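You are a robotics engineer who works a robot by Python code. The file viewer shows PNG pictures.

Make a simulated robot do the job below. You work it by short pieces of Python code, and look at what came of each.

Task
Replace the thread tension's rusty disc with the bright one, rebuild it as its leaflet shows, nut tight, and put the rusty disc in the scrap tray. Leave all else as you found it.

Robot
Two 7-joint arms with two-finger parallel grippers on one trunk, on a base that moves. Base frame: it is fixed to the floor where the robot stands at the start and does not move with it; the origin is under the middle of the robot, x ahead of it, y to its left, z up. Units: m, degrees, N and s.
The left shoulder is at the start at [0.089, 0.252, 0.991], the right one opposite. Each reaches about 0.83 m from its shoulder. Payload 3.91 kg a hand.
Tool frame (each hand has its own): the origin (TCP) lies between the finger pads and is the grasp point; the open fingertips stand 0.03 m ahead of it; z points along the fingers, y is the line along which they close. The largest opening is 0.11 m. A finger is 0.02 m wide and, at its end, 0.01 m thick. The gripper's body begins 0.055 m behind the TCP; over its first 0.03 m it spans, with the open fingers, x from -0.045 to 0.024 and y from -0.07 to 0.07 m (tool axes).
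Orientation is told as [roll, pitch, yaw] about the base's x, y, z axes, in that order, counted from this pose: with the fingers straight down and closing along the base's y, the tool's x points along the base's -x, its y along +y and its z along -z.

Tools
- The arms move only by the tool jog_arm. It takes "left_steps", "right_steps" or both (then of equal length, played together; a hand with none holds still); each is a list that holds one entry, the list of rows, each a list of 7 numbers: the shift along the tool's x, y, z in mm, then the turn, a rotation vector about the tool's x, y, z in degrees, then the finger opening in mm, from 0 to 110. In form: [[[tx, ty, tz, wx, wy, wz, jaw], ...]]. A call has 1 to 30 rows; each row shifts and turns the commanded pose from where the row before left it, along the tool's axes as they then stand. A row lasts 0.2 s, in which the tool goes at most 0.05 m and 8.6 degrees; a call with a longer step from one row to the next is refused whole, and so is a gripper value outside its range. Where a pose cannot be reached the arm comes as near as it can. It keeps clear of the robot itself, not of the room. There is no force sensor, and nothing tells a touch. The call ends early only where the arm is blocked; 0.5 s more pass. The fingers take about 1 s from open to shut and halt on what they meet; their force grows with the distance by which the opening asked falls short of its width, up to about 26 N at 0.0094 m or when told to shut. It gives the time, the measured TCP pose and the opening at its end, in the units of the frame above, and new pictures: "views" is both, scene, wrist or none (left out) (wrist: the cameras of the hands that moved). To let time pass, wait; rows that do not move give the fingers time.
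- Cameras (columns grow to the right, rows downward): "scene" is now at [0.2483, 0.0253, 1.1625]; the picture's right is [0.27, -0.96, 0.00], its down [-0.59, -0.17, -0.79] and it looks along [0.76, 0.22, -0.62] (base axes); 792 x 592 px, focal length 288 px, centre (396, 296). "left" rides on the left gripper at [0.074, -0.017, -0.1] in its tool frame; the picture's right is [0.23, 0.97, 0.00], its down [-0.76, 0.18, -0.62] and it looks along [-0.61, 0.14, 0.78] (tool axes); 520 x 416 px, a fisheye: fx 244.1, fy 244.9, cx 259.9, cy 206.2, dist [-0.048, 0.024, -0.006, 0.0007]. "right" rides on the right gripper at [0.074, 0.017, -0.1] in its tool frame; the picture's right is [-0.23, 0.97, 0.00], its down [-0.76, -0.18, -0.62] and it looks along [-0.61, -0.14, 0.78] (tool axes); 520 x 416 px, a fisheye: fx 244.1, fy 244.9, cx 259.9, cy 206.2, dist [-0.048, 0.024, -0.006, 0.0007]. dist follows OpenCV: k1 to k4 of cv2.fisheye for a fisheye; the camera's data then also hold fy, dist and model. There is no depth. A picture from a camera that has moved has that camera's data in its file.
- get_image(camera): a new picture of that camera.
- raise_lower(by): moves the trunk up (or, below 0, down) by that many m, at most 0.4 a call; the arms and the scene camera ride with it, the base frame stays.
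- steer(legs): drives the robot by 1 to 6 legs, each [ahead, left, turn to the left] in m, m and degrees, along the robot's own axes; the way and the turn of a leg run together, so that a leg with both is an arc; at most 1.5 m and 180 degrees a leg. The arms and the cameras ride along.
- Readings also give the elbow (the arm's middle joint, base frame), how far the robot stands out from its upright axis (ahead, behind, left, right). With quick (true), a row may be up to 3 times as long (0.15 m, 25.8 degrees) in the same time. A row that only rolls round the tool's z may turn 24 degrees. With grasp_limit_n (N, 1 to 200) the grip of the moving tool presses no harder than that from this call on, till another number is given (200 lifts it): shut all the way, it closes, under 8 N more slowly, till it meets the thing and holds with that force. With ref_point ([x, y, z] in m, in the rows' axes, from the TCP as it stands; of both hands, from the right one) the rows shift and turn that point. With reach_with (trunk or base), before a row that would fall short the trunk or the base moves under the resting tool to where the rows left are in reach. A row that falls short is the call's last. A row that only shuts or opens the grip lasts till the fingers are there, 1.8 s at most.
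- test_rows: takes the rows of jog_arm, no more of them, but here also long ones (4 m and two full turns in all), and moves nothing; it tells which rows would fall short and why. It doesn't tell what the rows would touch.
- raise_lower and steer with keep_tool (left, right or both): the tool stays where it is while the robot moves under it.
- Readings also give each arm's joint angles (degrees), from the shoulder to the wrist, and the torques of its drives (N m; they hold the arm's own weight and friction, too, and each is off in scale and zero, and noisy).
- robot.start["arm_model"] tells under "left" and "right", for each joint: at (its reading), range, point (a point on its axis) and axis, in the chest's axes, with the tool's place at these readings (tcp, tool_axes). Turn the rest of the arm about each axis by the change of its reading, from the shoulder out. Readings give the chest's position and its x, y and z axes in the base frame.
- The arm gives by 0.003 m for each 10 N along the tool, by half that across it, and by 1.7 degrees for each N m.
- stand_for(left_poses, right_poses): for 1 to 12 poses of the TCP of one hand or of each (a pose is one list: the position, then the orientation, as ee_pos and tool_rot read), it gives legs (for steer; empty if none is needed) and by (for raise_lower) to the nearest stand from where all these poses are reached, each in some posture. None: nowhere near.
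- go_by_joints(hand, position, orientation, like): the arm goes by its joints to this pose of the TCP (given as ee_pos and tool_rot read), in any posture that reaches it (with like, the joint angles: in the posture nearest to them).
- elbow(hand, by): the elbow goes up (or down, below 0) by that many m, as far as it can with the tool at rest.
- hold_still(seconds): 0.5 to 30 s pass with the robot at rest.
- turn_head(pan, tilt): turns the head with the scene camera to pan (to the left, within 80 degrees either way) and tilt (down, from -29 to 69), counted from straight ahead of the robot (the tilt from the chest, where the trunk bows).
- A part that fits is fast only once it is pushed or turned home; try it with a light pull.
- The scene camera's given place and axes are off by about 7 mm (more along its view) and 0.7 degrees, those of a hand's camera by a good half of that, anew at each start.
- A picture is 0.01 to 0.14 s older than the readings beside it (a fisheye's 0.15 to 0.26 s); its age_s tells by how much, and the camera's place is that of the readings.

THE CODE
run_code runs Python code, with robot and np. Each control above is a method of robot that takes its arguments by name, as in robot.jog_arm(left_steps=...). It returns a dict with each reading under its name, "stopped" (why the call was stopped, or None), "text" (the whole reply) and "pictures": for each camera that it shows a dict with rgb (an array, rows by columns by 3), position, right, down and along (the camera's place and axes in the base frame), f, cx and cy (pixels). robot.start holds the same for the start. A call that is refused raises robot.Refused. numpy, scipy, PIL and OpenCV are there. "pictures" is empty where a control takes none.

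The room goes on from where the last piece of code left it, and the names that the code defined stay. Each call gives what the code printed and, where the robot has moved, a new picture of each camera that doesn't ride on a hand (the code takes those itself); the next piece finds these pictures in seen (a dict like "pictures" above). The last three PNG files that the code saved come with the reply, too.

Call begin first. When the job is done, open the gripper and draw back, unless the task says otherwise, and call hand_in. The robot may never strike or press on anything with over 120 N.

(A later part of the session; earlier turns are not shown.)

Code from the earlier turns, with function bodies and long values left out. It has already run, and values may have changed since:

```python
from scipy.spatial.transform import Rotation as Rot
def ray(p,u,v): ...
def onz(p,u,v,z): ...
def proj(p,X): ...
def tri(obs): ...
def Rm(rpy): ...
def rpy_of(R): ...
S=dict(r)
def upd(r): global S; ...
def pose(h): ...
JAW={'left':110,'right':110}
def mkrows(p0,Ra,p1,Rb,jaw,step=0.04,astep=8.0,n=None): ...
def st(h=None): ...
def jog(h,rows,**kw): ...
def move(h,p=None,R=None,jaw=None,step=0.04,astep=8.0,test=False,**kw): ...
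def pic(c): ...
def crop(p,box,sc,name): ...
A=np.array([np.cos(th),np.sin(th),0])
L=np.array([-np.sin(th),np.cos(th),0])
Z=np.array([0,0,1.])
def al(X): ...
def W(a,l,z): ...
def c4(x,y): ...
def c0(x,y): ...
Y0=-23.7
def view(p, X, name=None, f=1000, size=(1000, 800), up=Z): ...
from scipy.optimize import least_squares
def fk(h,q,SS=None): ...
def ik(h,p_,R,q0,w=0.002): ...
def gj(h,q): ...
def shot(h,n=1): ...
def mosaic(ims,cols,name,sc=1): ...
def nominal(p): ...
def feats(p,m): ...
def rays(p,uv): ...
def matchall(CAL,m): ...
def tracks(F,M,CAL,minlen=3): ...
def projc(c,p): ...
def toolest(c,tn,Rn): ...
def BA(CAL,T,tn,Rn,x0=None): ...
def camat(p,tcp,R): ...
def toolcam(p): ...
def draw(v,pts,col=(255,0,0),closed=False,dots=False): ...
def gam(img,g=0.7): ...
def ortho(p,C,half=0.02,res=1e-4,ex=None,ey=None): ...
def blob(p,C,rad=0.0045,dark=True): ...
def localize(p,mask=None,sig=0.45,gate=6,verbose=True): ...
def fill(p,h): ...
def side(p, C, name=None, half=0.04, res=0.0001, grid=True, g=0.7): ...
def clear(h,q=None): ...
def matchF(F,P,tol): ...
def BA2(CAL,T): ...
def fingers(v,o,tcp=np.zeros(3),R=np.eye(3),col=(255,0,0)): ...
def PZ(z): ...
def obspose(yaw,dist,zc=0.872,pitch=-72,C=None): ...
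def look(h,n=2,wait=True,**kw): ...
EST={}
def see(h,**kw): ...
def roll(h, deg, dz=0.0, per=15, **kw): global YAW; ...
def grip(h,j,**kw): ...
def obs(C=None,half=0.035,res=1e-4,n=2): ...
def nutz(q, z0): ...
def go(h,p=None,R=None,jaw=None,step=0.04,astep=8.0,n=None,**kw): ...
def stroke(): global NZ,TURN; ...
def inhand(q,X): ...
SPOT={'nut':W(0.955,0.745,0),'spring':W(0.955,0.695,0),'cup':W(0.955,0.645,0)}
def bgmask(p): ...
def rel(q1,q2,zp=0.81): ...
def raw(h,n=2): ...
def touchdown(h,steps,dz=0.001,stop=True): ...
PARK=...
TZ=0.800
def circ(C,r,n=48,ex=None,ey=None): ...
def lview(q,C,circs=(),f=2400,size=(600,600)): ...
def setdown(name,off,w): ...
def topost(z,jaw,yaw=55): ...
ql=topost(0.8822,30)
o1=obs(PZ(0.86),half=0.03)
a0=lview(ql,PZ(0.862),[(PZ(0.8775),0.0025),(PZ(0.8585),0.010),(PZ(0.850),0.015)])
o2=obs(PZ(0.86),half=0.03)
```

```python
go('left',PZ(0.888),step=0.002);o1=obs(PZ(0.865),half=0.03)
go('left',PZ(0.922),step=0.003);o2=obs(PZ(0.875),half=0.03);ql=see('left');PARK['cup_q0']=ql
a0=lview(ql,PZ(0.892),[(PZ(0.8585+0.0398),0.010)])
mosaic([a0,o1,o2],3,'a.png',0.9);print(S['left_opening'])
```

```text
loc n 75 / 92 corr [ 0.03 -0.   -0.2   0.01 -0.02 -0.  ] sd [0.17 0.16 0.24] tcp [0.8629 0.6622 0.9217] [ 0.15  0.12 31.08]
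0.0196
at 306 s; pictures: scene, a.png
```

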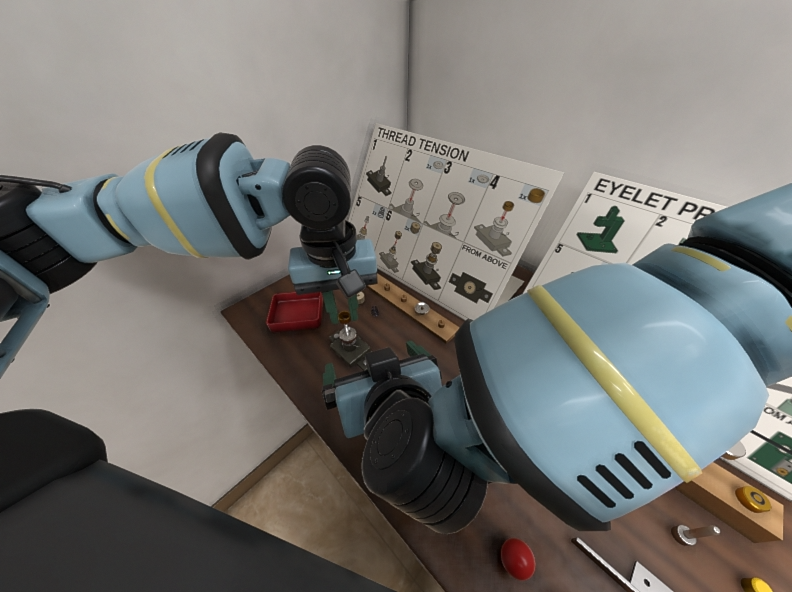

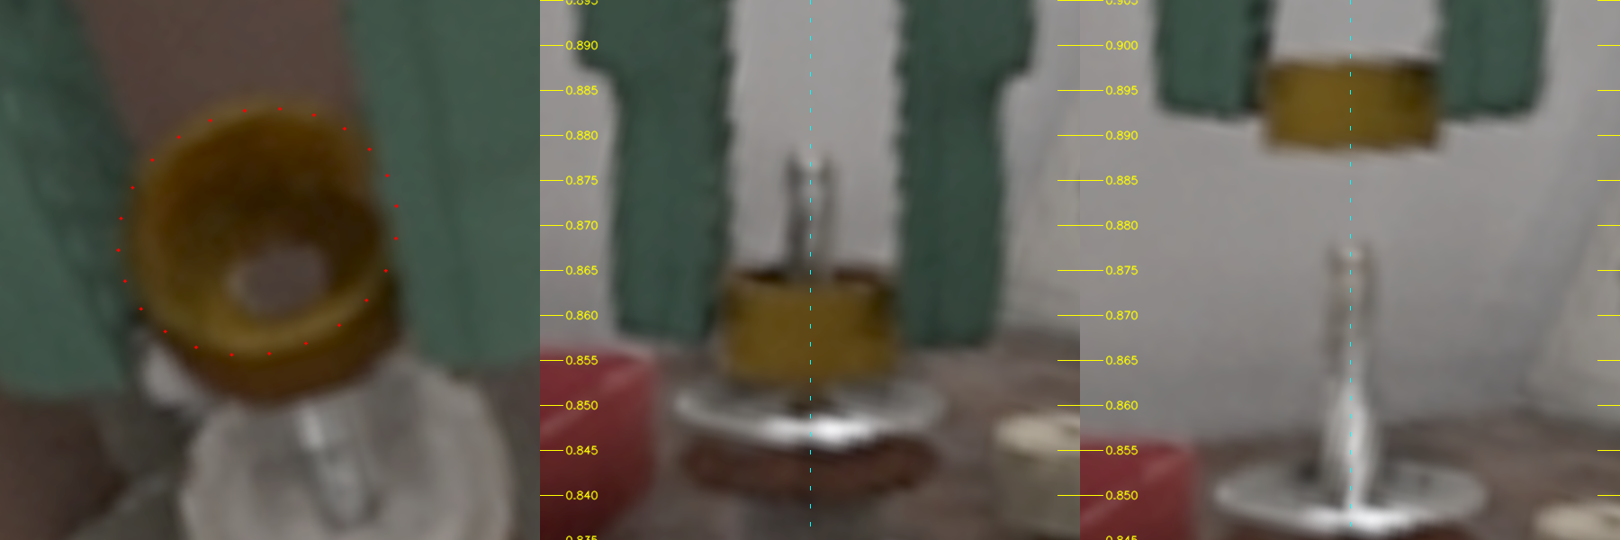

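```python
go('left',PZ(0.935));setdown('cup',0.0334,32)
```

```text
loc n 39 / 60 corr [-0.73 -0.07  0.21 -0.01  0.02 -0.06] sd [0.16 0.16 0.15] tcp [0.9544 0.6441 0.9352] [  0.24  -0.32 -23.48]
loc n 25 / 47 corr [ 0.55 -0.22 -0.19 -0.02 -0.   -0.01] sd [0.15 0.16 0.16] tcp [0.955  0.645  0.9002] [ -0.38   0.15 -23.8 ]
z 0.8341 moved [-0.96  0.77 -0.96] lag -0.26
z 0.8334 moved [ 0.06 -0.11 -0.02] lag 0.42
touch True [1.1335, 0.2083, 0.8335]
loc n 43 / 75 corr [-0.09 -0.27  0.03 -0.05 -0.01  0.06] sd [0.14 0.16 0.14] tcp [0.955  0.6451 0.9346] [  0.01  -0.16 -23.8 ]
at 320 s; pictures: scene, a.png
```

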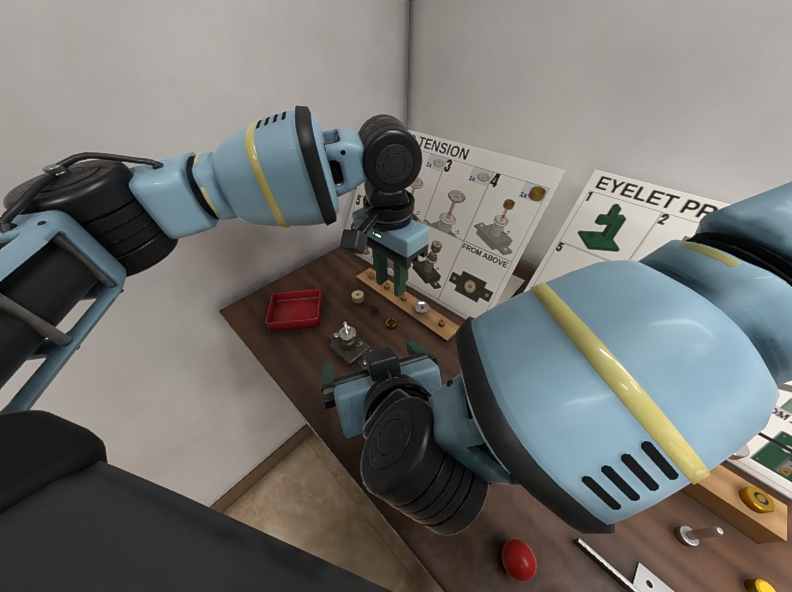

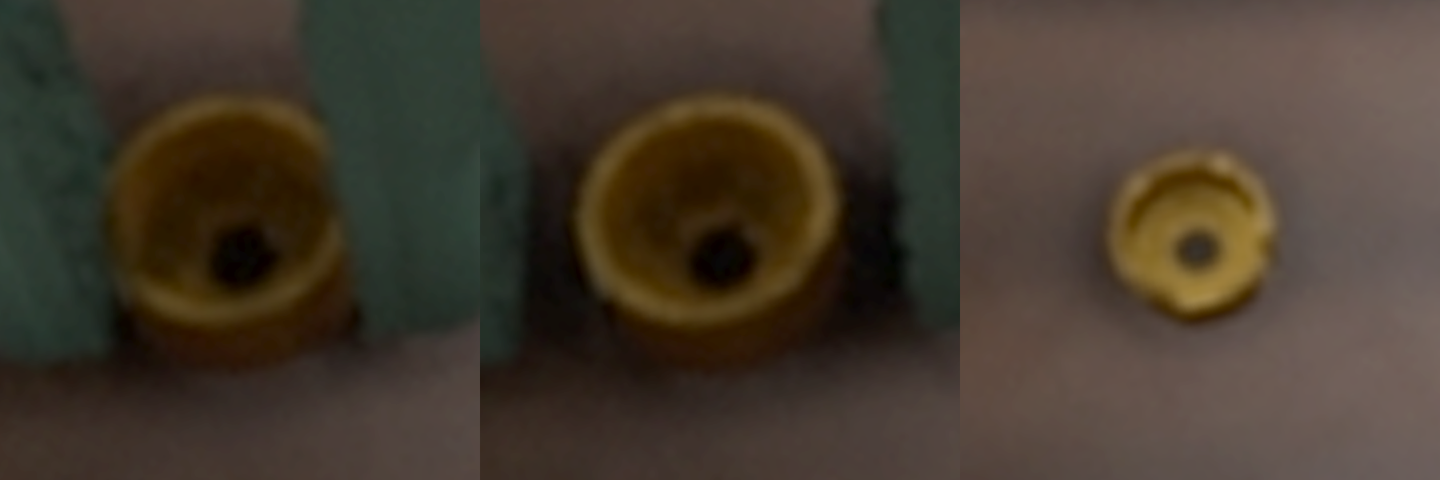

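```python
PV=[]
for p_,o in [(W(1.016,0.70,0.89),[0,0,Y0]),(W(1.02,0.69,0.89),[0,-35,Y0]),(W(1.0,0.70,0.90),[0,-10,Y0+50]),(W(1.0,0.66,0.90),[0,-10,Y0-45]),(W(1.016,0.62,0.89),[0,0,Y0])]:
    go('left',p_,o,jaw=100);PV.append(see('left',n=3))
go('left',W(0.98,0.68,0.935),[0,0,Y0],jaw=44)
PEG=[W(1.0168-0.00035*i,0.7680-0.0497*i,0) for i in range(5)]
ims=[]
for k in (1,2,3):
  for q in PV:
    C=PEG[k];cs=[(C+0.8205*Z,0.0065),(C+0.8113*Z,0.0065),(C+0.828*Z,0.0001)] if k!=3 else [(C+0.8245*Z,0.015),(C+0.828*Z,0.0001)]
    ims.append(lview(q,C+0.82*Z,cs,f=1700,size=(330,330)))
mosaic(ims,5,'a.png')
```

```text
loc n 42 / 60 corr [ 0.1  -0.22 -0.52 -0.01  0.05  0.  ] sd [0.14 0.12 0.14] tcp [1.0157 0.7006 0.89  ] [ -0.09   0.12 -23.73]
loc n 134 / 186 corr [-0.04 -0.58  0.47 -0.13  0.08 -0.05] sd [0.09 0.06 0.08] tcp [1.0208 0.69   0.8903] [ -0.06 -34.88 -23.46]
loc n 85 / 126 corr [ 0.36 -0.81 -0.86 -0.07 -0.01  0.1 ] sd [0.1  0.08 0.09] tcp [0.9995 0.6993 0.9   ] [  0.14 -10.24  26.2 ]
loc n 78 / 134 corr [-0.25 -0.32  0.58 -0.01  0.03 -0.13] sd [0.11 0.12 0.13] tcp [1.0005 0.6602 0.9003] [  0.07 -10.01 -68.84]
loc n 48 / 68 corr [ 0.05 -0.37 -0.01 -0.07  0.07 -0.05] sd [0.11 0.12 0.13] tcp [1.0158 0.621  0.8904] [ -0.06   0.2  -23.59]
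at 333 s; pictures: scene, a.png
```

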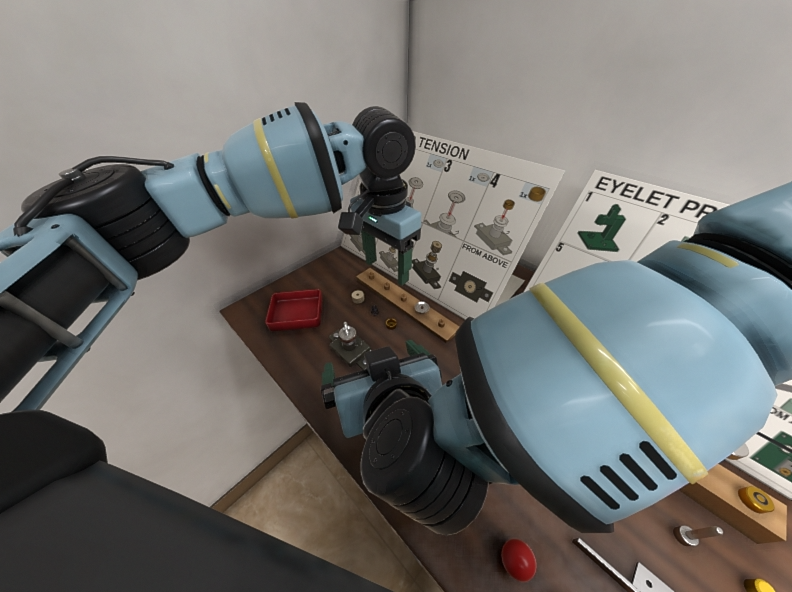

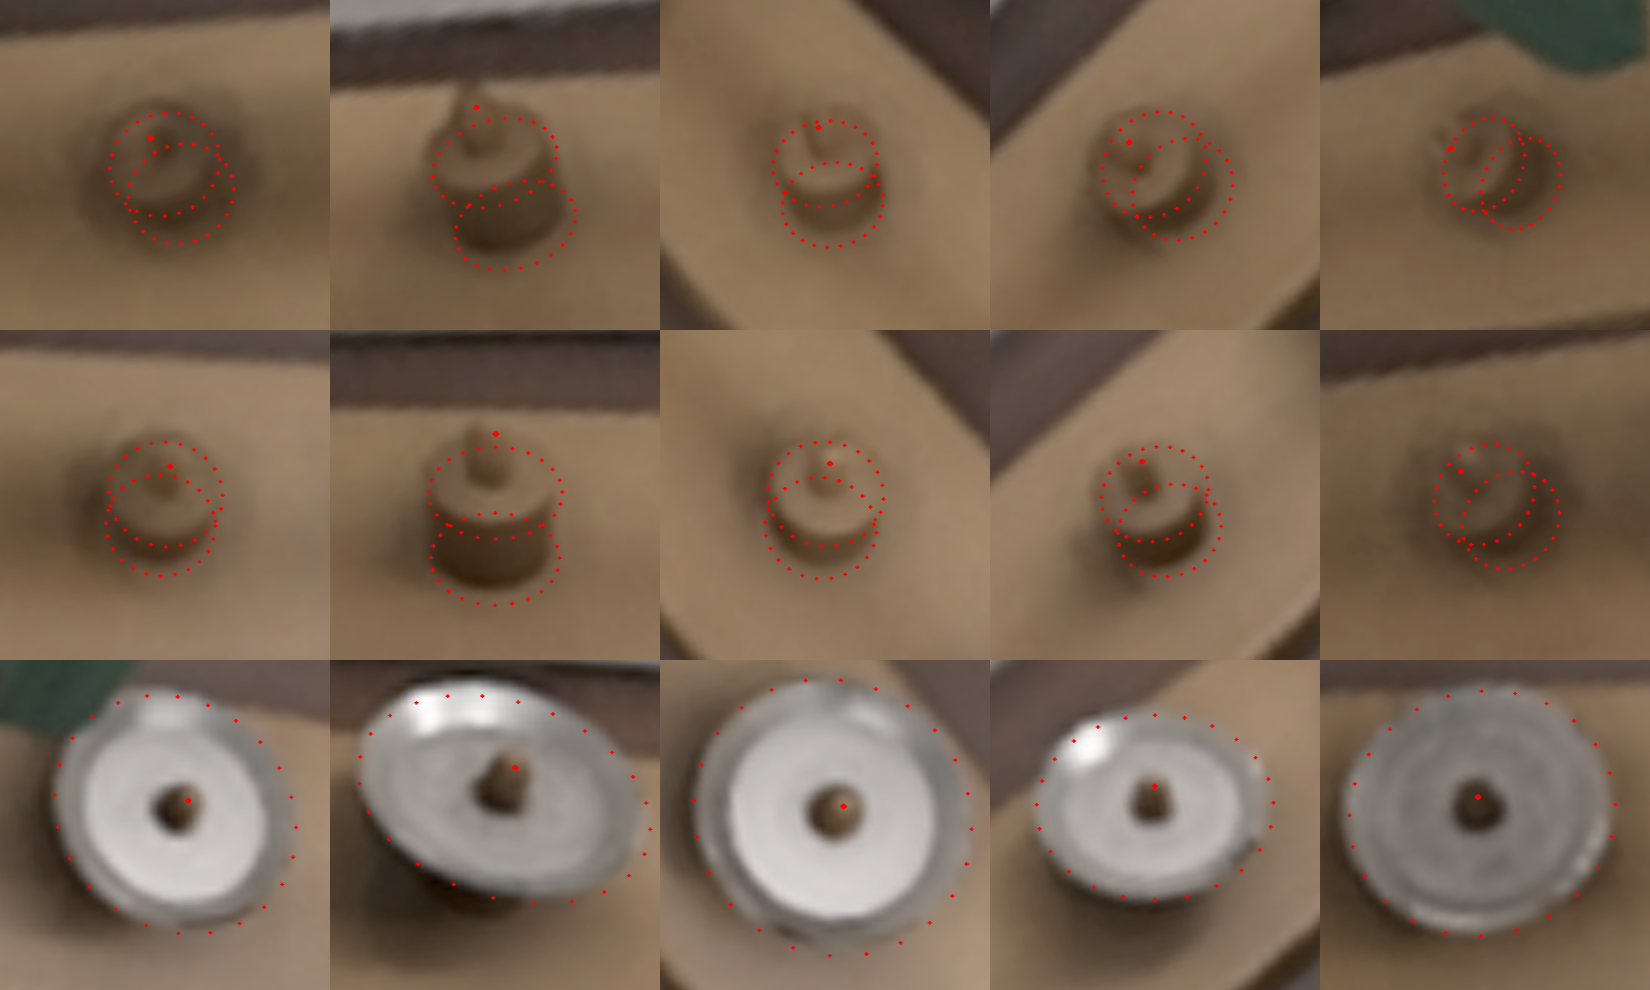

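```python
from scipy.ndimage import map_coordinates,gaussian_filter1d
def samp(img,uv): return map_coordinates(img,[uv[...,1],uv[...,0]],order=3,mode='nearest')
def chan(q,kind):
    x=q['rgb'].astype(float)
    if kind=='g': return x.mean(2)
    if kind=='b': return x[...,2]
    if kind=='rb': return (x[...,0]-x[...,2])
    if kind=='rg': return (x[...,0]-x[...,1])
def edges(q,C,r,kind,sign,arc=None,win=0.0018,n=36,ex=None,ey=None):
    ex=A if ex is None else ex;ey=L if ey is None else ey
    d=q['position']-C;a0=np.arctan2(d@ey,d@ex)
    t=a0+(np.linspace(-np.pi,np.pi,n,endpoint=False) if arc is None else np.radians(np.concatenate([np.linspace(a,b,max(3,int(abs(b-a)/8))) for a,b in arc])))
    U=np.cos(t)[:,None]*ex+np.sin(t)[:,None]*ey;s=np.arange(-win,win+1e-9,5e-5)
    P_=C+U[:,None]*(r+s)[None,:,None];uv=proj(q,P_.reshape(-1,3)).reshape(len(t),len(s),2)
    g=gaussian_filter1d(samp(chan(q,kind),uv),5,axis=1,order=1,mode='nearest');g=np.abs(g) if sign==0 else g*sign
    k=g.argmax(1);ok=(k>2)&(k<len(s)-3)
    return np.array([ray(q,*uv[i,k[i]]) for i in np.where(ok)[0]]).reshape(-1,3)
def fitcirc(qs,C,r,kind,sign,arc=None,fix=(),win=0.0018,it=3):
    C=np.array(C,float)
    for _ in range(it):
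        E=[edges(q,C,r,kind,sign,arc,win) for q in qs]
        def f(x):
            c=C+x[:3]*1e-3;o=[]
            for q,d in zip(qs,E):
                X=q['position']+d*((c[2]-q['position'][2])/d[:,2])[:,None];o.append((np.linalg.norm(X-c,axis=1)-r)*1e3-x[3])
            return np.r_[np.concatenate(o),[x[2]*(100 if 'z' in fix else .01),x[3]*(100 if 'r' in fix else .01)]]
        s=least_squares(f,np.zeros(4),loss='cauchy',f_scale=0.2);C=C+s.x[:3]*1e-3;r+=s.x[3]*1e-3
    return C,r,np.median(np.abs(s.fun)).round(3),len(s.fun)
for k in (0,1,2,4):
    qs=PV[:4] if k<4 else [PV[0],PV[3],PV[4]]
    C,r_,e,n=fitcirc(qs,PEG[k]+0.822*Z+0.0005*L,0.0065,'g',-1,[(-70,70)],fix='r',win=0.0013);print(k,al(C),r_,e,n)
    C,r_,e,n=fitcirc(qs,PEG[k]+0.812*Z+0.0005*L,0.0065,'g',1,[(-70,70)],fix='r',win=0.0013);print(k,al(C),r_,e,n)
C,r_,e,n=fitcirc(PV[1:],PEG[3]+0.826*Z,0.015,'b',-1);print(al(C),r_,e,n)
C,r_,e,n=fitcirc(PV[:4],PEG[3]+0.8235*Z,0.011,'g',-1);print(al(C),r_,e,n)
C,r_,e,n=fitcirc(PV,PEG[3]+0.8235*Z,0.003,'g',1,[(-90,90)],win=0.0012);print(al(C),r_,e,n)
```

```text
0 [1.0188 0.7694 0.8216] 0.006499789054636968 0.192 70
0 [1.0186 0.7692 0.8121] 0.006499844851255647 0.141 70
1 [1.0179 0.7191 0.8218] 0.006499797979423589 0.115 69
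1 [1.0179 0.7191 0.8122] 0.006499785305346634 0.097 70
2 [1.0169 0.6689 0.8221] 0.006499696467402908 0.139 70
2 [1.017  0.6691 0.8126] 0.0064996914492192895 0.095 70
4 [1.0155 0.5685 0.8216] 0.006499841503147259 0.182 52
4 [1.0154 0.5689 0.8127] 0.006499772561128179 0.125 53
[1.0159 0.6193 0.8255] 0.014895874844057114 0.2 146
[1.0159 0.6192 0.824 ] 0.01104559033994103 0.147 138
[1.016  0.6191 0.824 ] 0.003008937156294245 0.1 112
at 333 s; pictures: none, as the robot has not moved
```

```python
PEG={0:W(1.0187,0.7693,0),1:W(1.0179,0.7191,0),2:W(1.0170,0.6690,0),3:W(1.0160,0.6191,0),4:W(1.0153,0.5688,0)}
ql=topost(0.8762,40);o1=obs(PZ(0.855),half=0.03)
a0=lview(ql,PZ(0.855),[(PZ(0.8775),0.0025),(PZ(0.8503),0.015)])
grip('left',0,grasp_limit_n=12);o2=obs(PZ(0.855),half=0.03)
mosaic([a0,o1,o2],3,'a.png',0.9)
```

```text
loc n 81 / 110 corr [-0.66 -0.14 -0.61  0.02  0.07 -0.01] sd [0.17 0.17 0.23] tcp [0.8622 0.6606 0.9344] [-0.07  0.06 31.08]
loc n 62 / 80 corr [-0.03  0.05  0.59  0.01 -0.02 -0.02] sd [0.14 0.15 0.2 ] tcp [0.8613 0.6614 0.9148] [-0.19 -0.06 31.54]
loc n 24 / 36 corr [ 0.66  0.23 -0.01  0.05  0.01 -0.05] sd [0.18 0.14 0.25] tcp [0.8617 0.6626 0.8801] [ 0.25 -0.01 31.17]
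loc n 19 / 27 corr [-0.11  0.07  0.13  0.03 -0.   -0.11] sd [0.16 0.14 0.25] tcp [0.8615 0.6621 0.8763] [ 0.27  0.03 31.14]
opening 0.0283
at 342 s; pictures: scene, a.png
```

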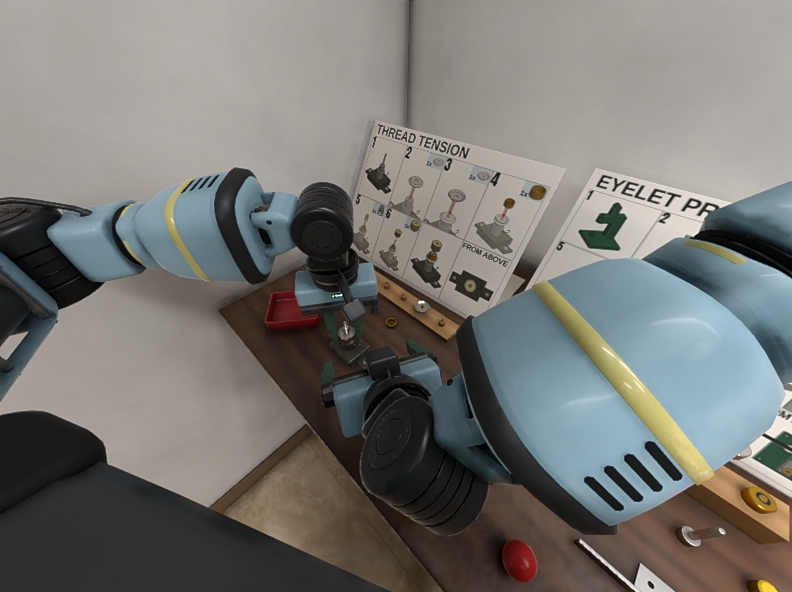

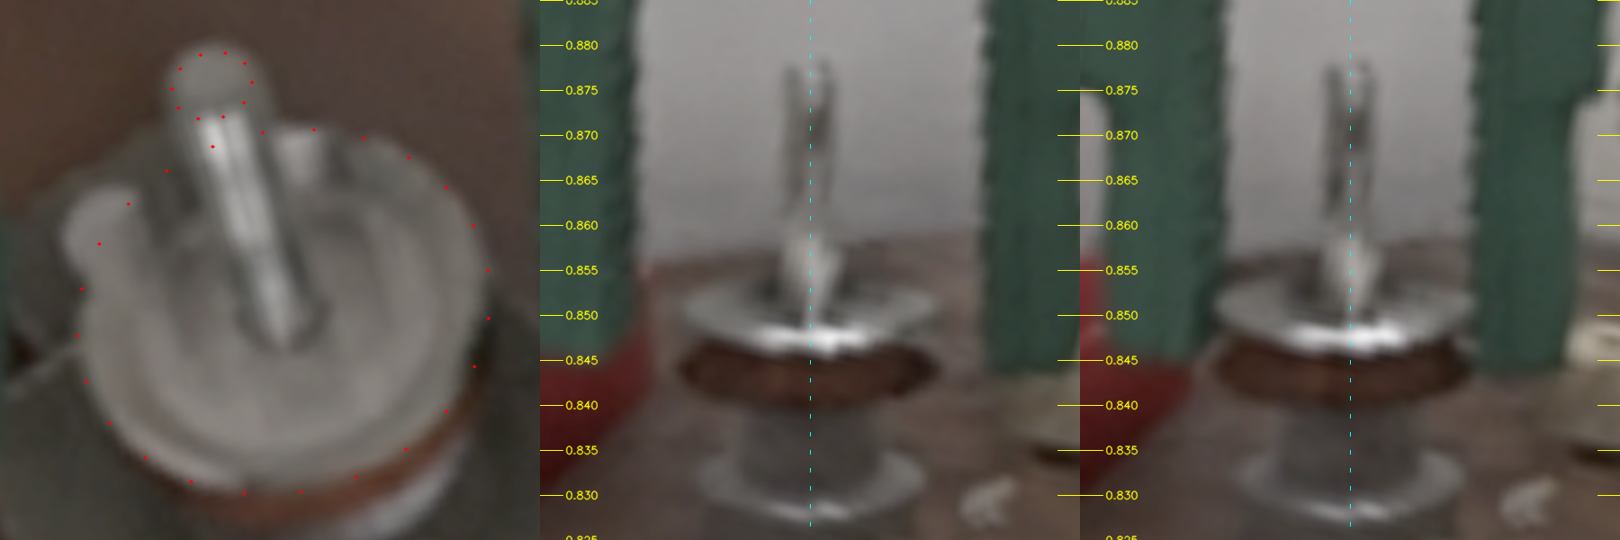

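```python
go('left',PZ(0.881),step=0.0015);o1=obs(PZ(0.855),half=0.03)
go('left',PZ(0.895),step=0.003);o2=obs(PZ(0.865),half=0.03);ql=look('left')
a0=lview(ql,PZ(0.868),[(PZ(0.8775),0.0025),(PZ(0.8503+0.0188),0.0147)])
mosaic([a0,o1,o2],3,'a.png',0.9);print(S['left_opening'])
```

```text
loc n 29 / 42 corr [-0.54 -0.25 -0.03 -0.04  0.   -0.03] sd [0.15 0.14 0.22] tcp [0.8618 0.6618 0.8943] [ 0.22 -0.01 31.17]
0.0283
at 346 s; pictures: scene, a.png
```

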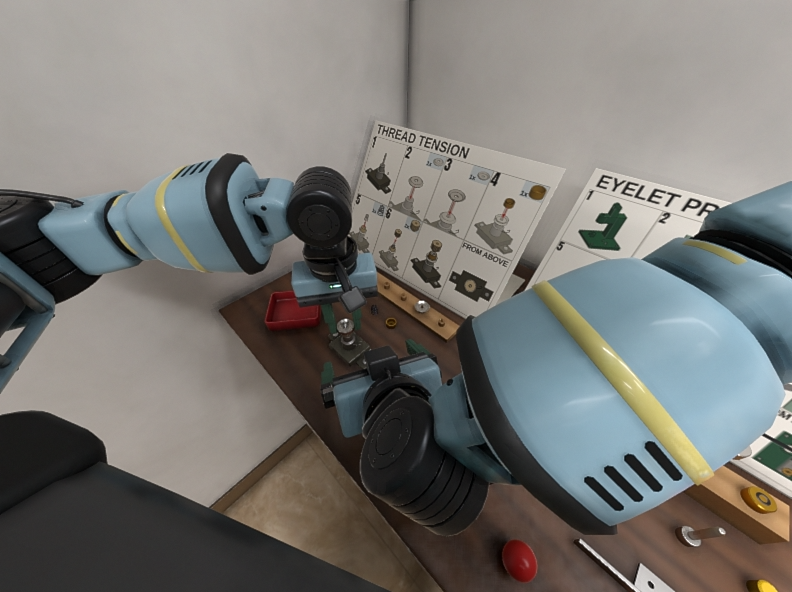

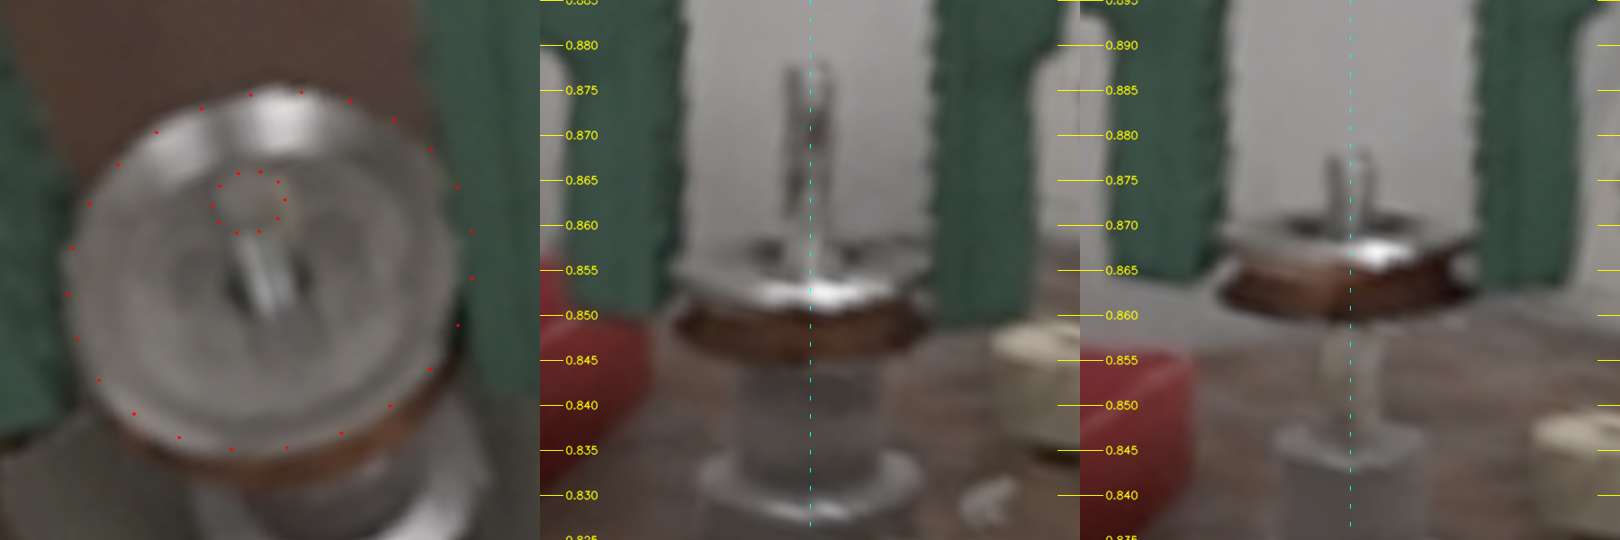

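```python
go('left',PZ(0.8785),step=0.003);go('left',PZ(0.8766),step=0.001);o0=obs(PZ(0.855),half=0.03)
jog('left',[[0,0,0,0,0,0,j] for j in (29,31,34,38)]);JAW['left']=38
o1=obs(PZ(0.855),half=0.03)
q=look('left');EST['left']=((EST['left'][0]+q['tcp'])/2,EST['left'][1])
go('left',PZ(0.8780),[0,0,Y0+55]);q=look('left')
grip('left',0,grasp_limit_n=12)
go('left',PZ(0.883),step=0.0015);o2=obs(PZ(0.855),half=0.03)
mosaic([o0,o1,o2],3,'a.png',0.9);print(S['left_opening'])
```

```text
loc n 20 / 27 corr [ 0.29  0.5   0.17  0.02 -0.02 -0.01] sd [0.19 0.15 0.25] tcp [0.8615 0.6615 0.8762] [ 0.24  0.01 31.16]
loc n 23 / 31 corr [-0.14 -0.06  0.21  0.03 -0.02 -0.1 ] sd [0.18 0.15 0.25] tcp [0.8618 0.6622 0.8774] [ 0.22 -0.01 31.13]
opening 0.0283
0.0283
at 355 s; pictures: scene, a.png
```

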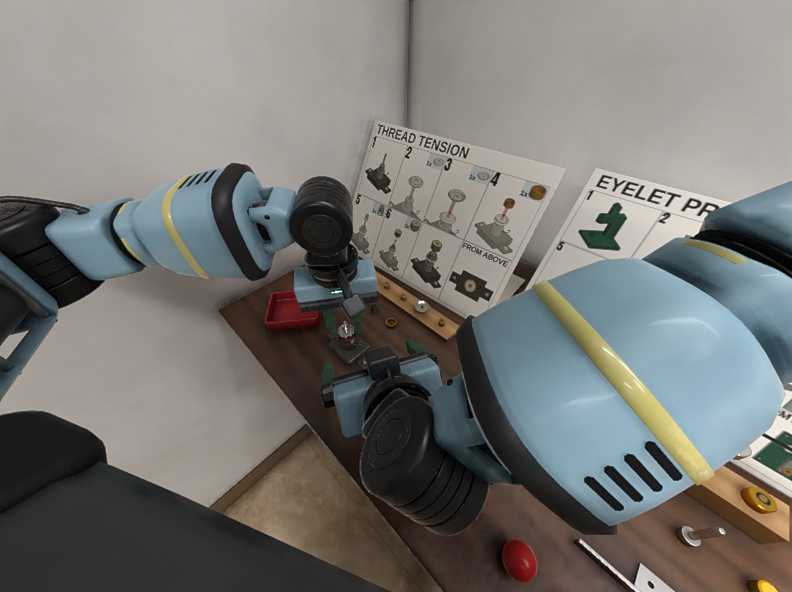

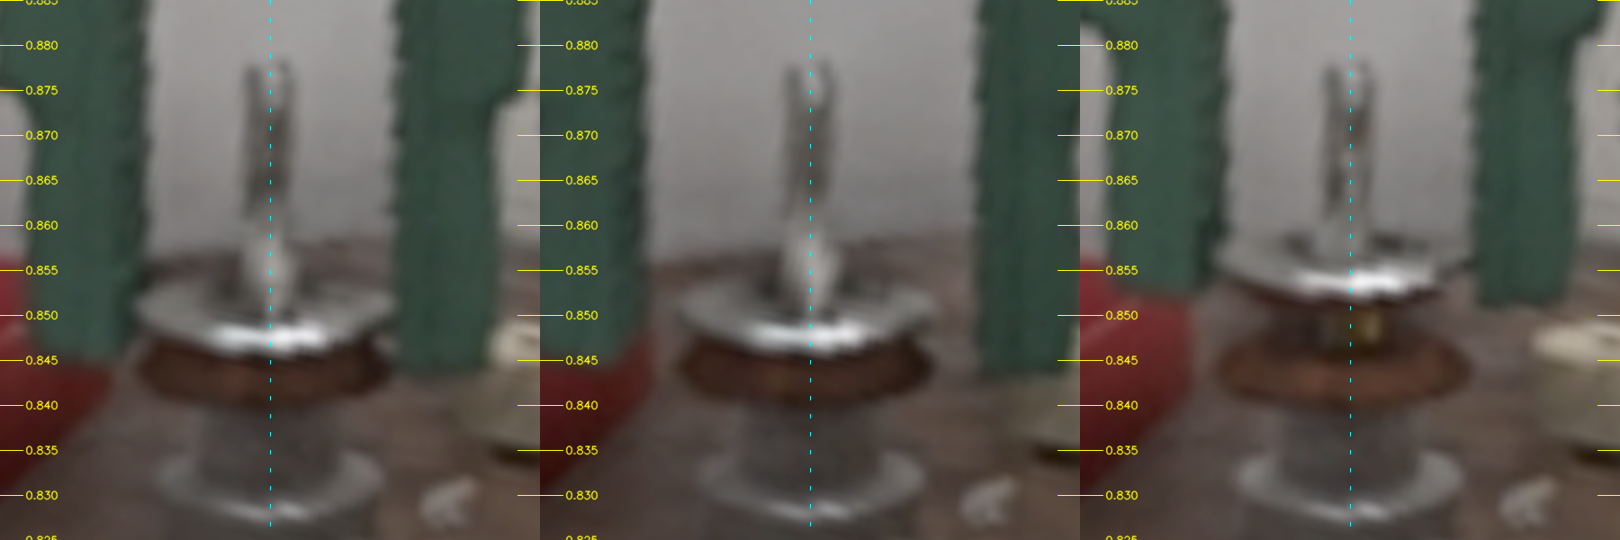

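```python
go('left',PZ(0.895),step=0.003);go('left',PZ(0.913),step=0.003);o1=obs(PZ(0.88),half=0.03);ql=see('left',n=3);PARK['disc_q0']=ql
a0=lview(ql,PZ(0.886),[(ql['tcp']-0.0270*Z,0.0147),(ql['tcp']-0.0287*Z,0.003)])
YAW=55;roll('left',-55);o2=obs(PZ(0.88),half=0.03);ql2=see('left',n=3)
mosaic([a0,o1,o2],3,'a.png',0.9);print(S['left_opening'])
for q in (ql,ql2):
    C,r_,e,n=fitcirc([q],q['tcp']-0.0287*Z,0.003,'g',0,fix='z',win=0.001);print(inhand(q,C)*1000,r_,e,n)
```

```text
loc n 51 / 68 corr [-0.17  0.39  0.17  0.01  0.02  0.03] sd [0.15 0.14 0.22] tcp [0.8621 0.6617 0.9128] [ 0.19 -0.11 31.15]
roll: off [-0.8 -0.4 -0. ] [-0.2 -0.1  0.2] tq7 -0.05 q7 40.3 open 0.0283
loc n 19 / 32 corr [ 0.11  0.03  0.36 -0.   -0.02  0.01] sd [0.18 0.17 0.24] tcp [0.8619 0.6615 0.913 ] [  0.11  -0.12 -23.54]
0.0283
[ 0.5411  0.2668 28.7001] 0.0031652615240359908 0.052 38
[ 0.4412  0.1441 28.6994] 0.003275198134706054 0.052 38
at 361 s; pictures: scene, a.png
```

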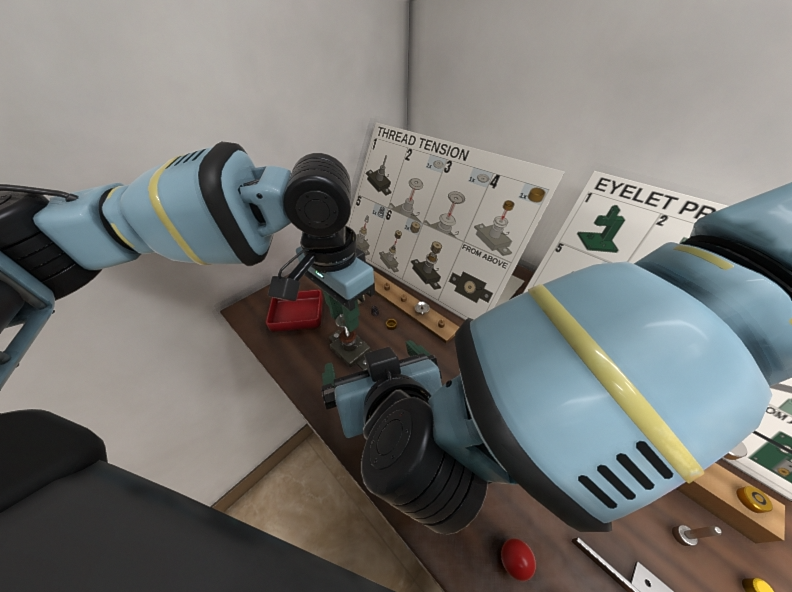

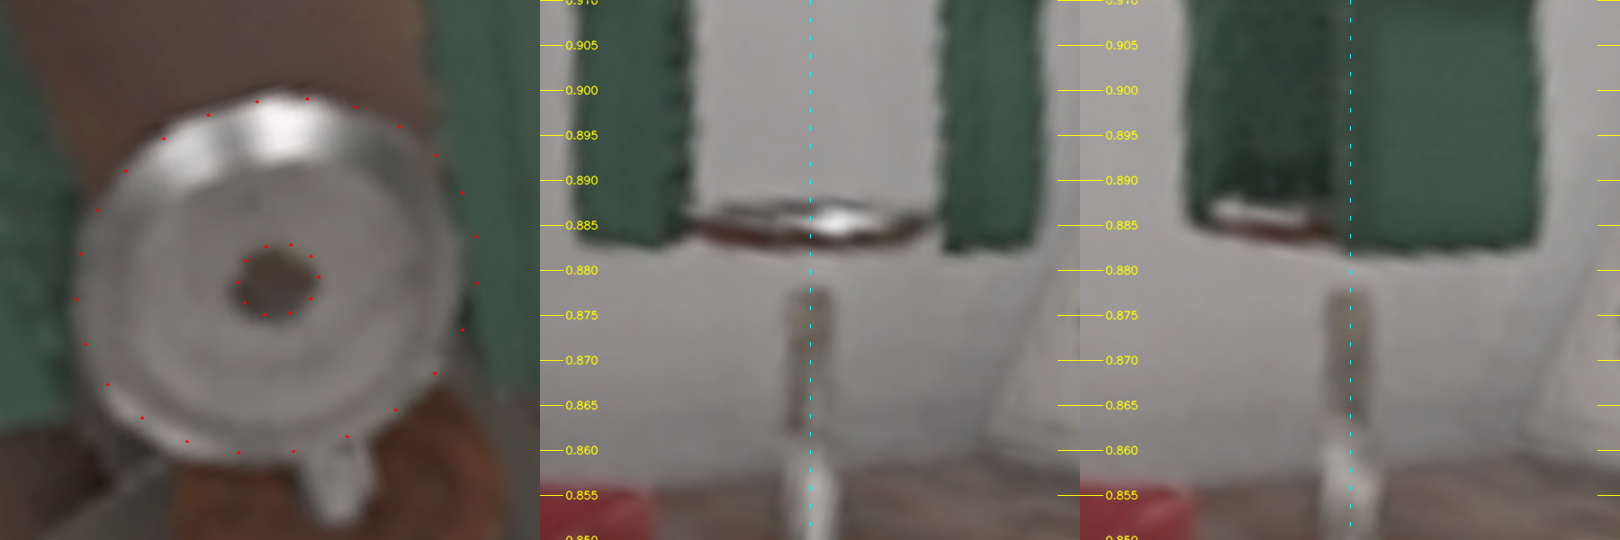

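```python
IH=np.array([0.0005,0.0002,0.0305])
def over(h,C,zb,R,ih,tol=0.00025,tries=3,n=3):
    # bring the in-hand point ih to C at height zb, checked by pictures
    R=Rm(R) if np.ndim(R)==1 else R
    tg=C*[1,1,0]+zb*Z
    for k in range(tries+1):
        go(h,tg-R@ih,R,step=0.02);q=see(h,n=n,verbose=False);e=q['tcp']+q['R']@ih-tg
        print('  err',(al(e)*1000).round(2),(rpy_of(q['R'])-rpy_of(R)).round(2))
        if np.hypot(*e[:2])<tol: break
    return q
go('left',PZ(0.935));go('left',PEG[1]+0.92*Z,[0,0,Y0]);see('left')
q=over('left',PEG[1],0.84,[0,0,Y0],IH,tol=0.001)
a0=lview(q,PEG[1]+0.832*Z,[(PEG[1]+0.822*Z,0.0065)])
q=over('left',PEG[1],0.8315,[0,0,Y0],IH)
a1=lview(q,PEG[1]+0.832*Z,[(PEG[1]+0.822*Z,0.0065),(PEG[1]+0.8333*Z,0.003)])
mosaic([a0,a1,obs(PEG[1]+0.83*Z,half=0.03)],3,'a.png',0.9)
```

```text
loc n 63 / 89 corr [-0.17  0.08 -0.37  0.04  0.06 -0.09] sd [0.13 0.13 0.14] tcp [1.0183 0.7183 0.9205] [  0.22  -0.03 -24.04]
  err [-0.62 -0.77 -0.62] [-0.12  0.28  0.15]
  err [0.5  0.41 0.27] [-0.21 -0.35  0.11]
  err [0.31 0.52 0.47] [ 0.16 -0.06 -0.39]
  err [-0.19 -1.43 -0.99] [-0.19  0.4   0.18]
  err [-0.17  0.67 -0.12] [ 0.16 -0.04  0.16]
at 370 s; pictures: scene, a.png
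```

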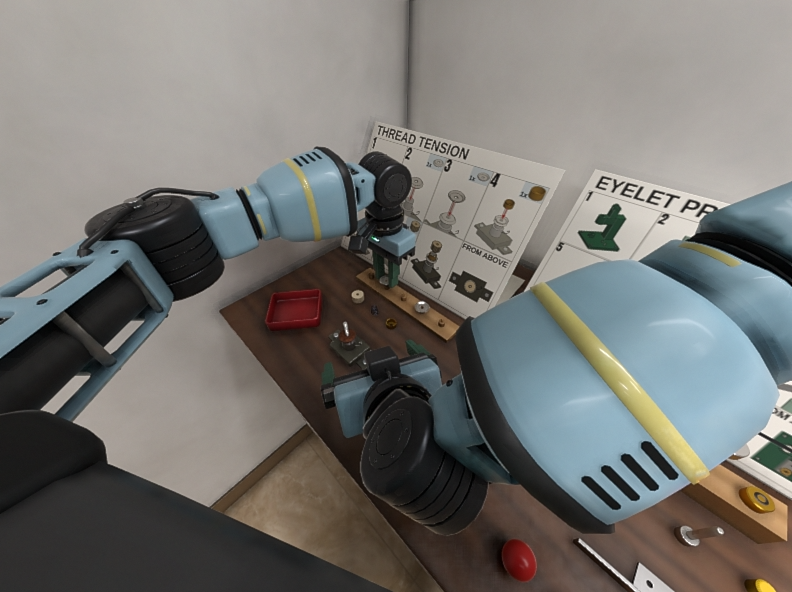

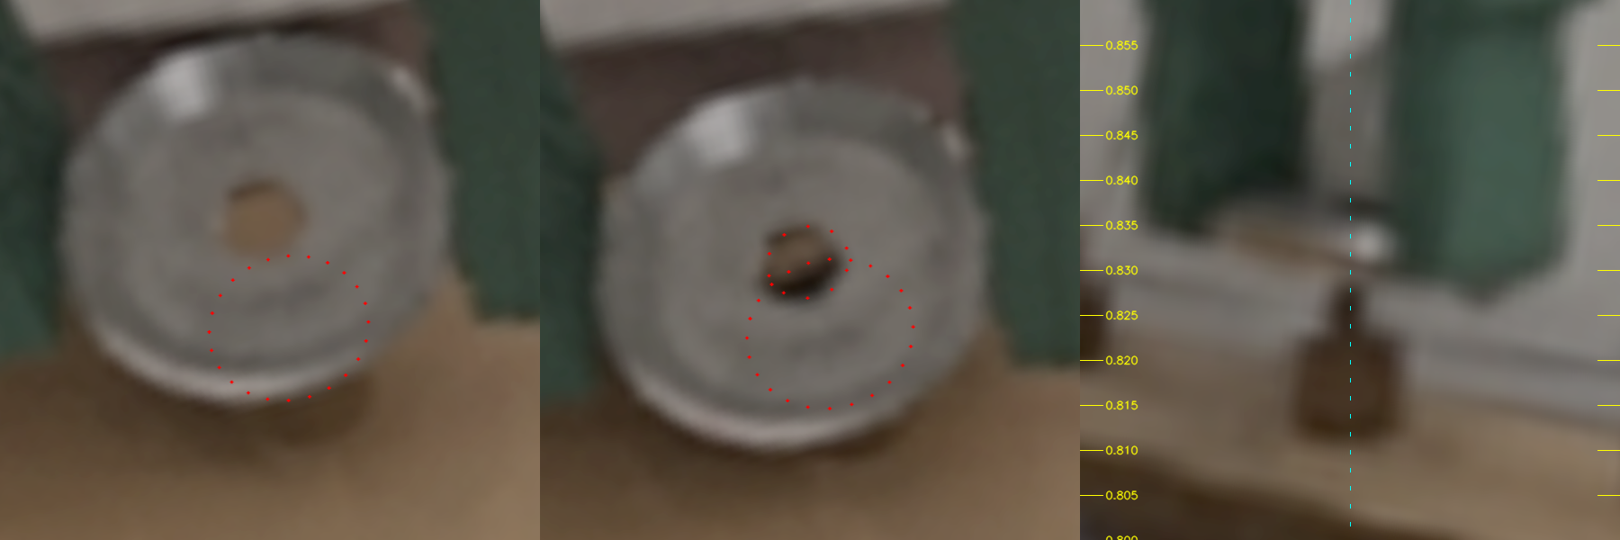

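```python
def shift(h,d,n=1,**kw):
    p0,R=EST[h];d=np.array(d,float);EST[h]=(p0+d,R)
    return jog(h,[[*(R.T@d*1000/n).tolist(),0,0,0,JAW[h]]]*n,**kw)
shift('left',0.005*Z);q0=look('left',verbose=False);seq=[(0,0,-1),(0,0,-1),(.3,0,0),(.3,0,0),(-.3,0,0),(-.3,0,0),(0,.3,0),(0,.3,0),(0,-.3,0),(0,-.3,0),(0,0,1),(0,0,-1),(0,0,0),(0,0,3),(0,0,-3)]
for d in seq:
    shift('left',W(*d)*1e-3);q=look('left',verbose=False)
    print(d,(al(q['tcp']+q['R']@IH-q0['tcp']-q0['R']@IH)*1000).round(2),(rpy_of(q['R'])-rpy_of(q0['R'])).round(2),S['left_joint angles'],S['chest position']);q0=q
```

```text
(0, 0, -1) [-0.55  0.16 -0.45] [ 0.02 -0.01 -0.01] [115.3, 23.7, -85.2, 63.3, 84.2, -90.1, 14.1] [0.6382, 0.0444, 1.0957]
(0, 0, -1) [ 0.26 -0.02 -0.2 ] [ 0.01 -0.01 -0.01] [115.3, 23.7, -85.2, 63.3, 84.2, -90.1, 14.1] [0.6382, 0.0444, 1.0957]
(0.3, 0, 0) [ 0.03  0.04 -0.07] [ 0.01 -0.01 -0.  ] [115.3, 23.7, -85.2, 63.3, 84.2, -90.1, 14.1] [0.6382, 0.0444, 1.0957]
(0.3, 0, 0) [-0.11 -0.05  0.03] [-0.01  0.01  0.02] [115.3, 23.7, -85.2, 63.3, 84.2, -90.1, 14.1] [0.6382, 0.0444, 1.0957]
(-0.3, 0, 0) [ 0.04 -0.06  0.  ] [-0.   -0.01  0.01] [115.3, 23.7, -85.2, 63.3, 84.2, -90.1, 14.1] [0.6382, 0.0444, 1.0957]
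(-0.3, 0, 0) [ 0.03  0.11 -0.01] [ 0.01  0.   -0.02] [115.3, 23.7, -85.2, 63.3, 84.2, -90.1, 14.1] [0.6382, 0.0444, 1.0957]
(0, 0.3, 0) [-0.43  0.78 -0.32] [-0.05  0.03 -0.01] [115.3, 23.9, -85.2, 63.5, 84.2, -90.1, 14.1] [0.6381, 0.0444, 1.0957]
(0, 0.3, 0) [0.09 0.15 0.03] [ 0.03 -0.01  0.02] [115.3, 23.9, -85.2, 63.5, 84.2, -90.1, 14.1] [0.6382, 0.0444, 1.0957]
(0, -0.3, 0) [-0.18 -0.15  0.12] [-0.01  0.01 -0.01] [115.3, 23.9, -85.2, 63.5, 84.2, -90.1, 14.1] [0.6382, 0.0444, 1.0957]
(0, -0.3, 0) [ 0.88 -0.89 -0.2 ] [ 0.02 -0.05  0.04] [115.3, 23.7, -85.2, 63.3, 84.1, -90.1, 14.1] [0.6382, 0.0443, 1.0957]
(0, 0, 1) [-0.08 -0.02 -0.02] [-0.    0.01 -0.04] [115.3, 23.7, -85.2, 63.3, 84.1, -90.1, 14.1] [0.6382, 0.0444, 1.0957]
(0, 0, -1) [ 0.04  0.08 -0.15] [ 0.02 -0.02  0.  ] [115.3, 23.7, -85.2, 63.3, 84.1, -90.1, 14.1] [0.6382, 0.0444, 1.0957]
(0, 0, 0) [-0.   -0.16  0.19] [-0.01  0.01 -0.  ] [115.3, 23.7, -85.2, 63.3, 84.1, -90.1, 14.1] [0.6382, 0.0444, 1.0957]
(0, 0, 3) [-0.07  0.46  2.49] [0.   0.03 0.02] [115.5, 23.8, -85.0, 63.4, 84.2, -90.4, 14.1] [0.6382, 0.0444, 1.0957]
(0, 0, -3) [-0.16  0.07 -2.75] [ 0.04 -0.04 -0.01] [115.2, 23.8, -85.1, 63.4, 84.0, -90.1, 14.0] [0.6382, 0.0444, 1.0957]
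at 384 s; pictures: scene
```

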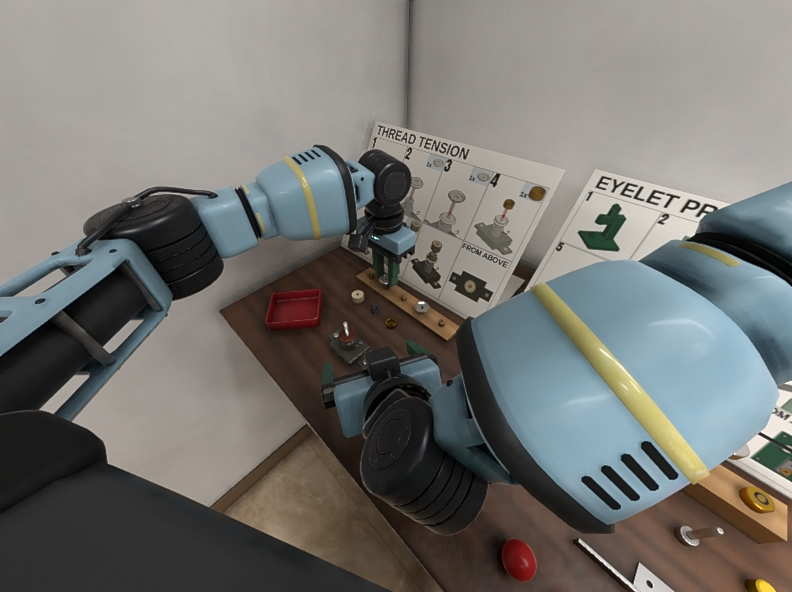

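```python
def over(h,C,zb,R,ih,tol=0.0002,tries=4,n=3,back=0.006,meas=None):
    R=Rm(R) if np.ndim(R)==1 else R
    tg=C*[1,1,0]+zb*Z
    go(h,tg-R@ih+back*Z,R,step=0.02)
    for k in range(tries+1):
        shift(h,-back*Z,n=4);q=look(h,n=n,verbose=False);e=q['tcp']+q['R']@ih-tg
        if meas: e=meas(q,e)
        print('  err',(al(e)*1000).round(2),(rpy_of(q['R'])-rpy_of(R)).round(2))
        if np.hypot(*e[:2])<tol or k==tries: break
        shift(h,back*Z-e*(1 if k==0 else 0.8),n=2)
    EST[h]=(q['tcp'].copy(),q['R'].copy())
    return q
see('left')
q=over('left',PEG[1],0.8315,[0,0,Y0],IH)
a1=lview(q,PEG[1]+0.832*Z,[(PEG[1]+0.822*Z,0.0065),(PEG[1]+0.8333*Z,0.003)])
mosaic([a1,obs(PEG[1]+0.83*Z,half=0.03)],2,'a.png',0.9)
```

```text
loc n 11 / 21 corr [-0.13  0.03  0.02 -0.03 -0.01 -0.06] sd [0.16 0.16 0.18] tcp [1.0177 0.7202 0.8657] [  0.23  -0.06 -23.57]
  err [ 0.43 -0.4  -0.54] [ 0.1  -0.08  0.14]
  err [-0.19 -0.41 -0.69] [ 0.13 -0.06  0.13]
  err [-0.01  0.98  0.43] [ 0.13 -0.03  0.14]
  err [ 0.2  -0.58 -0.17] [ 0.11 -0.    0.16]
  err [-0.5   0.36  0.77] [ 0.12 -0.05  0.14]
at 397 s; pictures: scene, a.png
```

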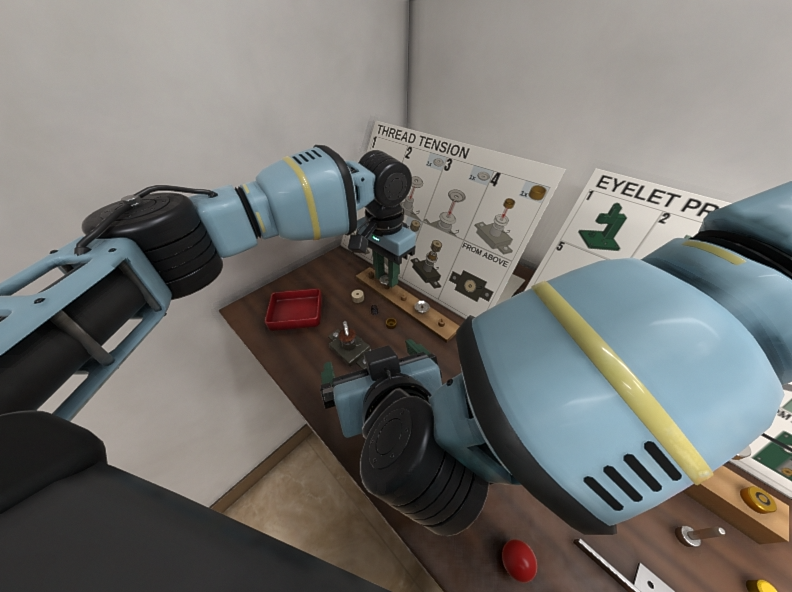

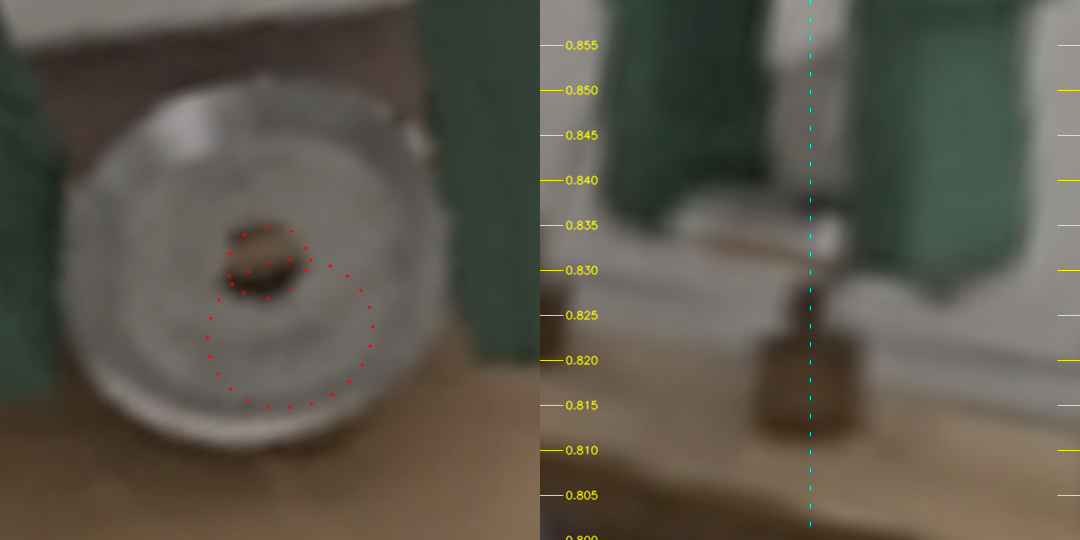

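```python
q0=raw('left',3)
for k in range(5):
    shift('left',0.006*Z,n=2);shift('left',-0.006*Z,n=4);q=raw('left',3);ql=localize(q|{k_:v for k_,v in pic('left').items() if k_!='rgb'}|dict(zip(('tcp','R'),pose('left'))),verbose=False)
    print(rel(q0,q,0.812),(al(ql['tcp']-q0['tcp'])*1000).round(2),S['left_joint angles'])
print('with 15 mm')
for k in range(4):
    shift('left',0.015*Z,n=2);shift('left',-0.015*Z,n=6);q=raw('left',3);print(rel(q0,q,0.812),S['left_joint angles'])
```

```text
[ 0.59 -0.56 -0.48] [ 0.68 -0.25 -0.38] [115.5, 23.6, -85.9, 63.3, 84.6, -89.6, 14.2]
[ 0.01  0.02 -0.73] [-0.02  0.15 -0.84] [115.4, 23.7, -85.6, 63.4, 84.4, -89.7, 14.2]
[-0.06  0.15 -0.55] [-0.07  0.26 -0.62] [115.3, 23.7, -85.4, 63.4, 84.2, -89.9, 14.2]
[ 0.06  0.14 -0.28] [ 0.26 -0.05 -0.38] [116.1, 23.8, -86.9, 63.5, 85.4, -89.2, 14.2]
[ 0.05  0.21 -0.29] [ 0.3   0.11 -0.5 ] [116.0, 23.8, -86.6, 63.5, 85.2, -89.3, 14.2]
with 15 mm
[-0.01  0.08 -0.29] [115.7, 23.8, -86.1, 63.5, 84.8, -89.6, 14.2]
[-0.11  0.09 -0.21] [115.4, 23.8, -85.5, 63.5, 84.3, -89.9, 14.2]
[0.51 0.01 0.26] [115.8, 23.7, -86.6, 63.2, 85.1, -89.3, 14.2]
[-0.09 -0.01 -0.34] [115.5, 23.8, -86.0, 63.5, 84.6, -89.5, 14.2]
at 420 s; pictures: scene
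```

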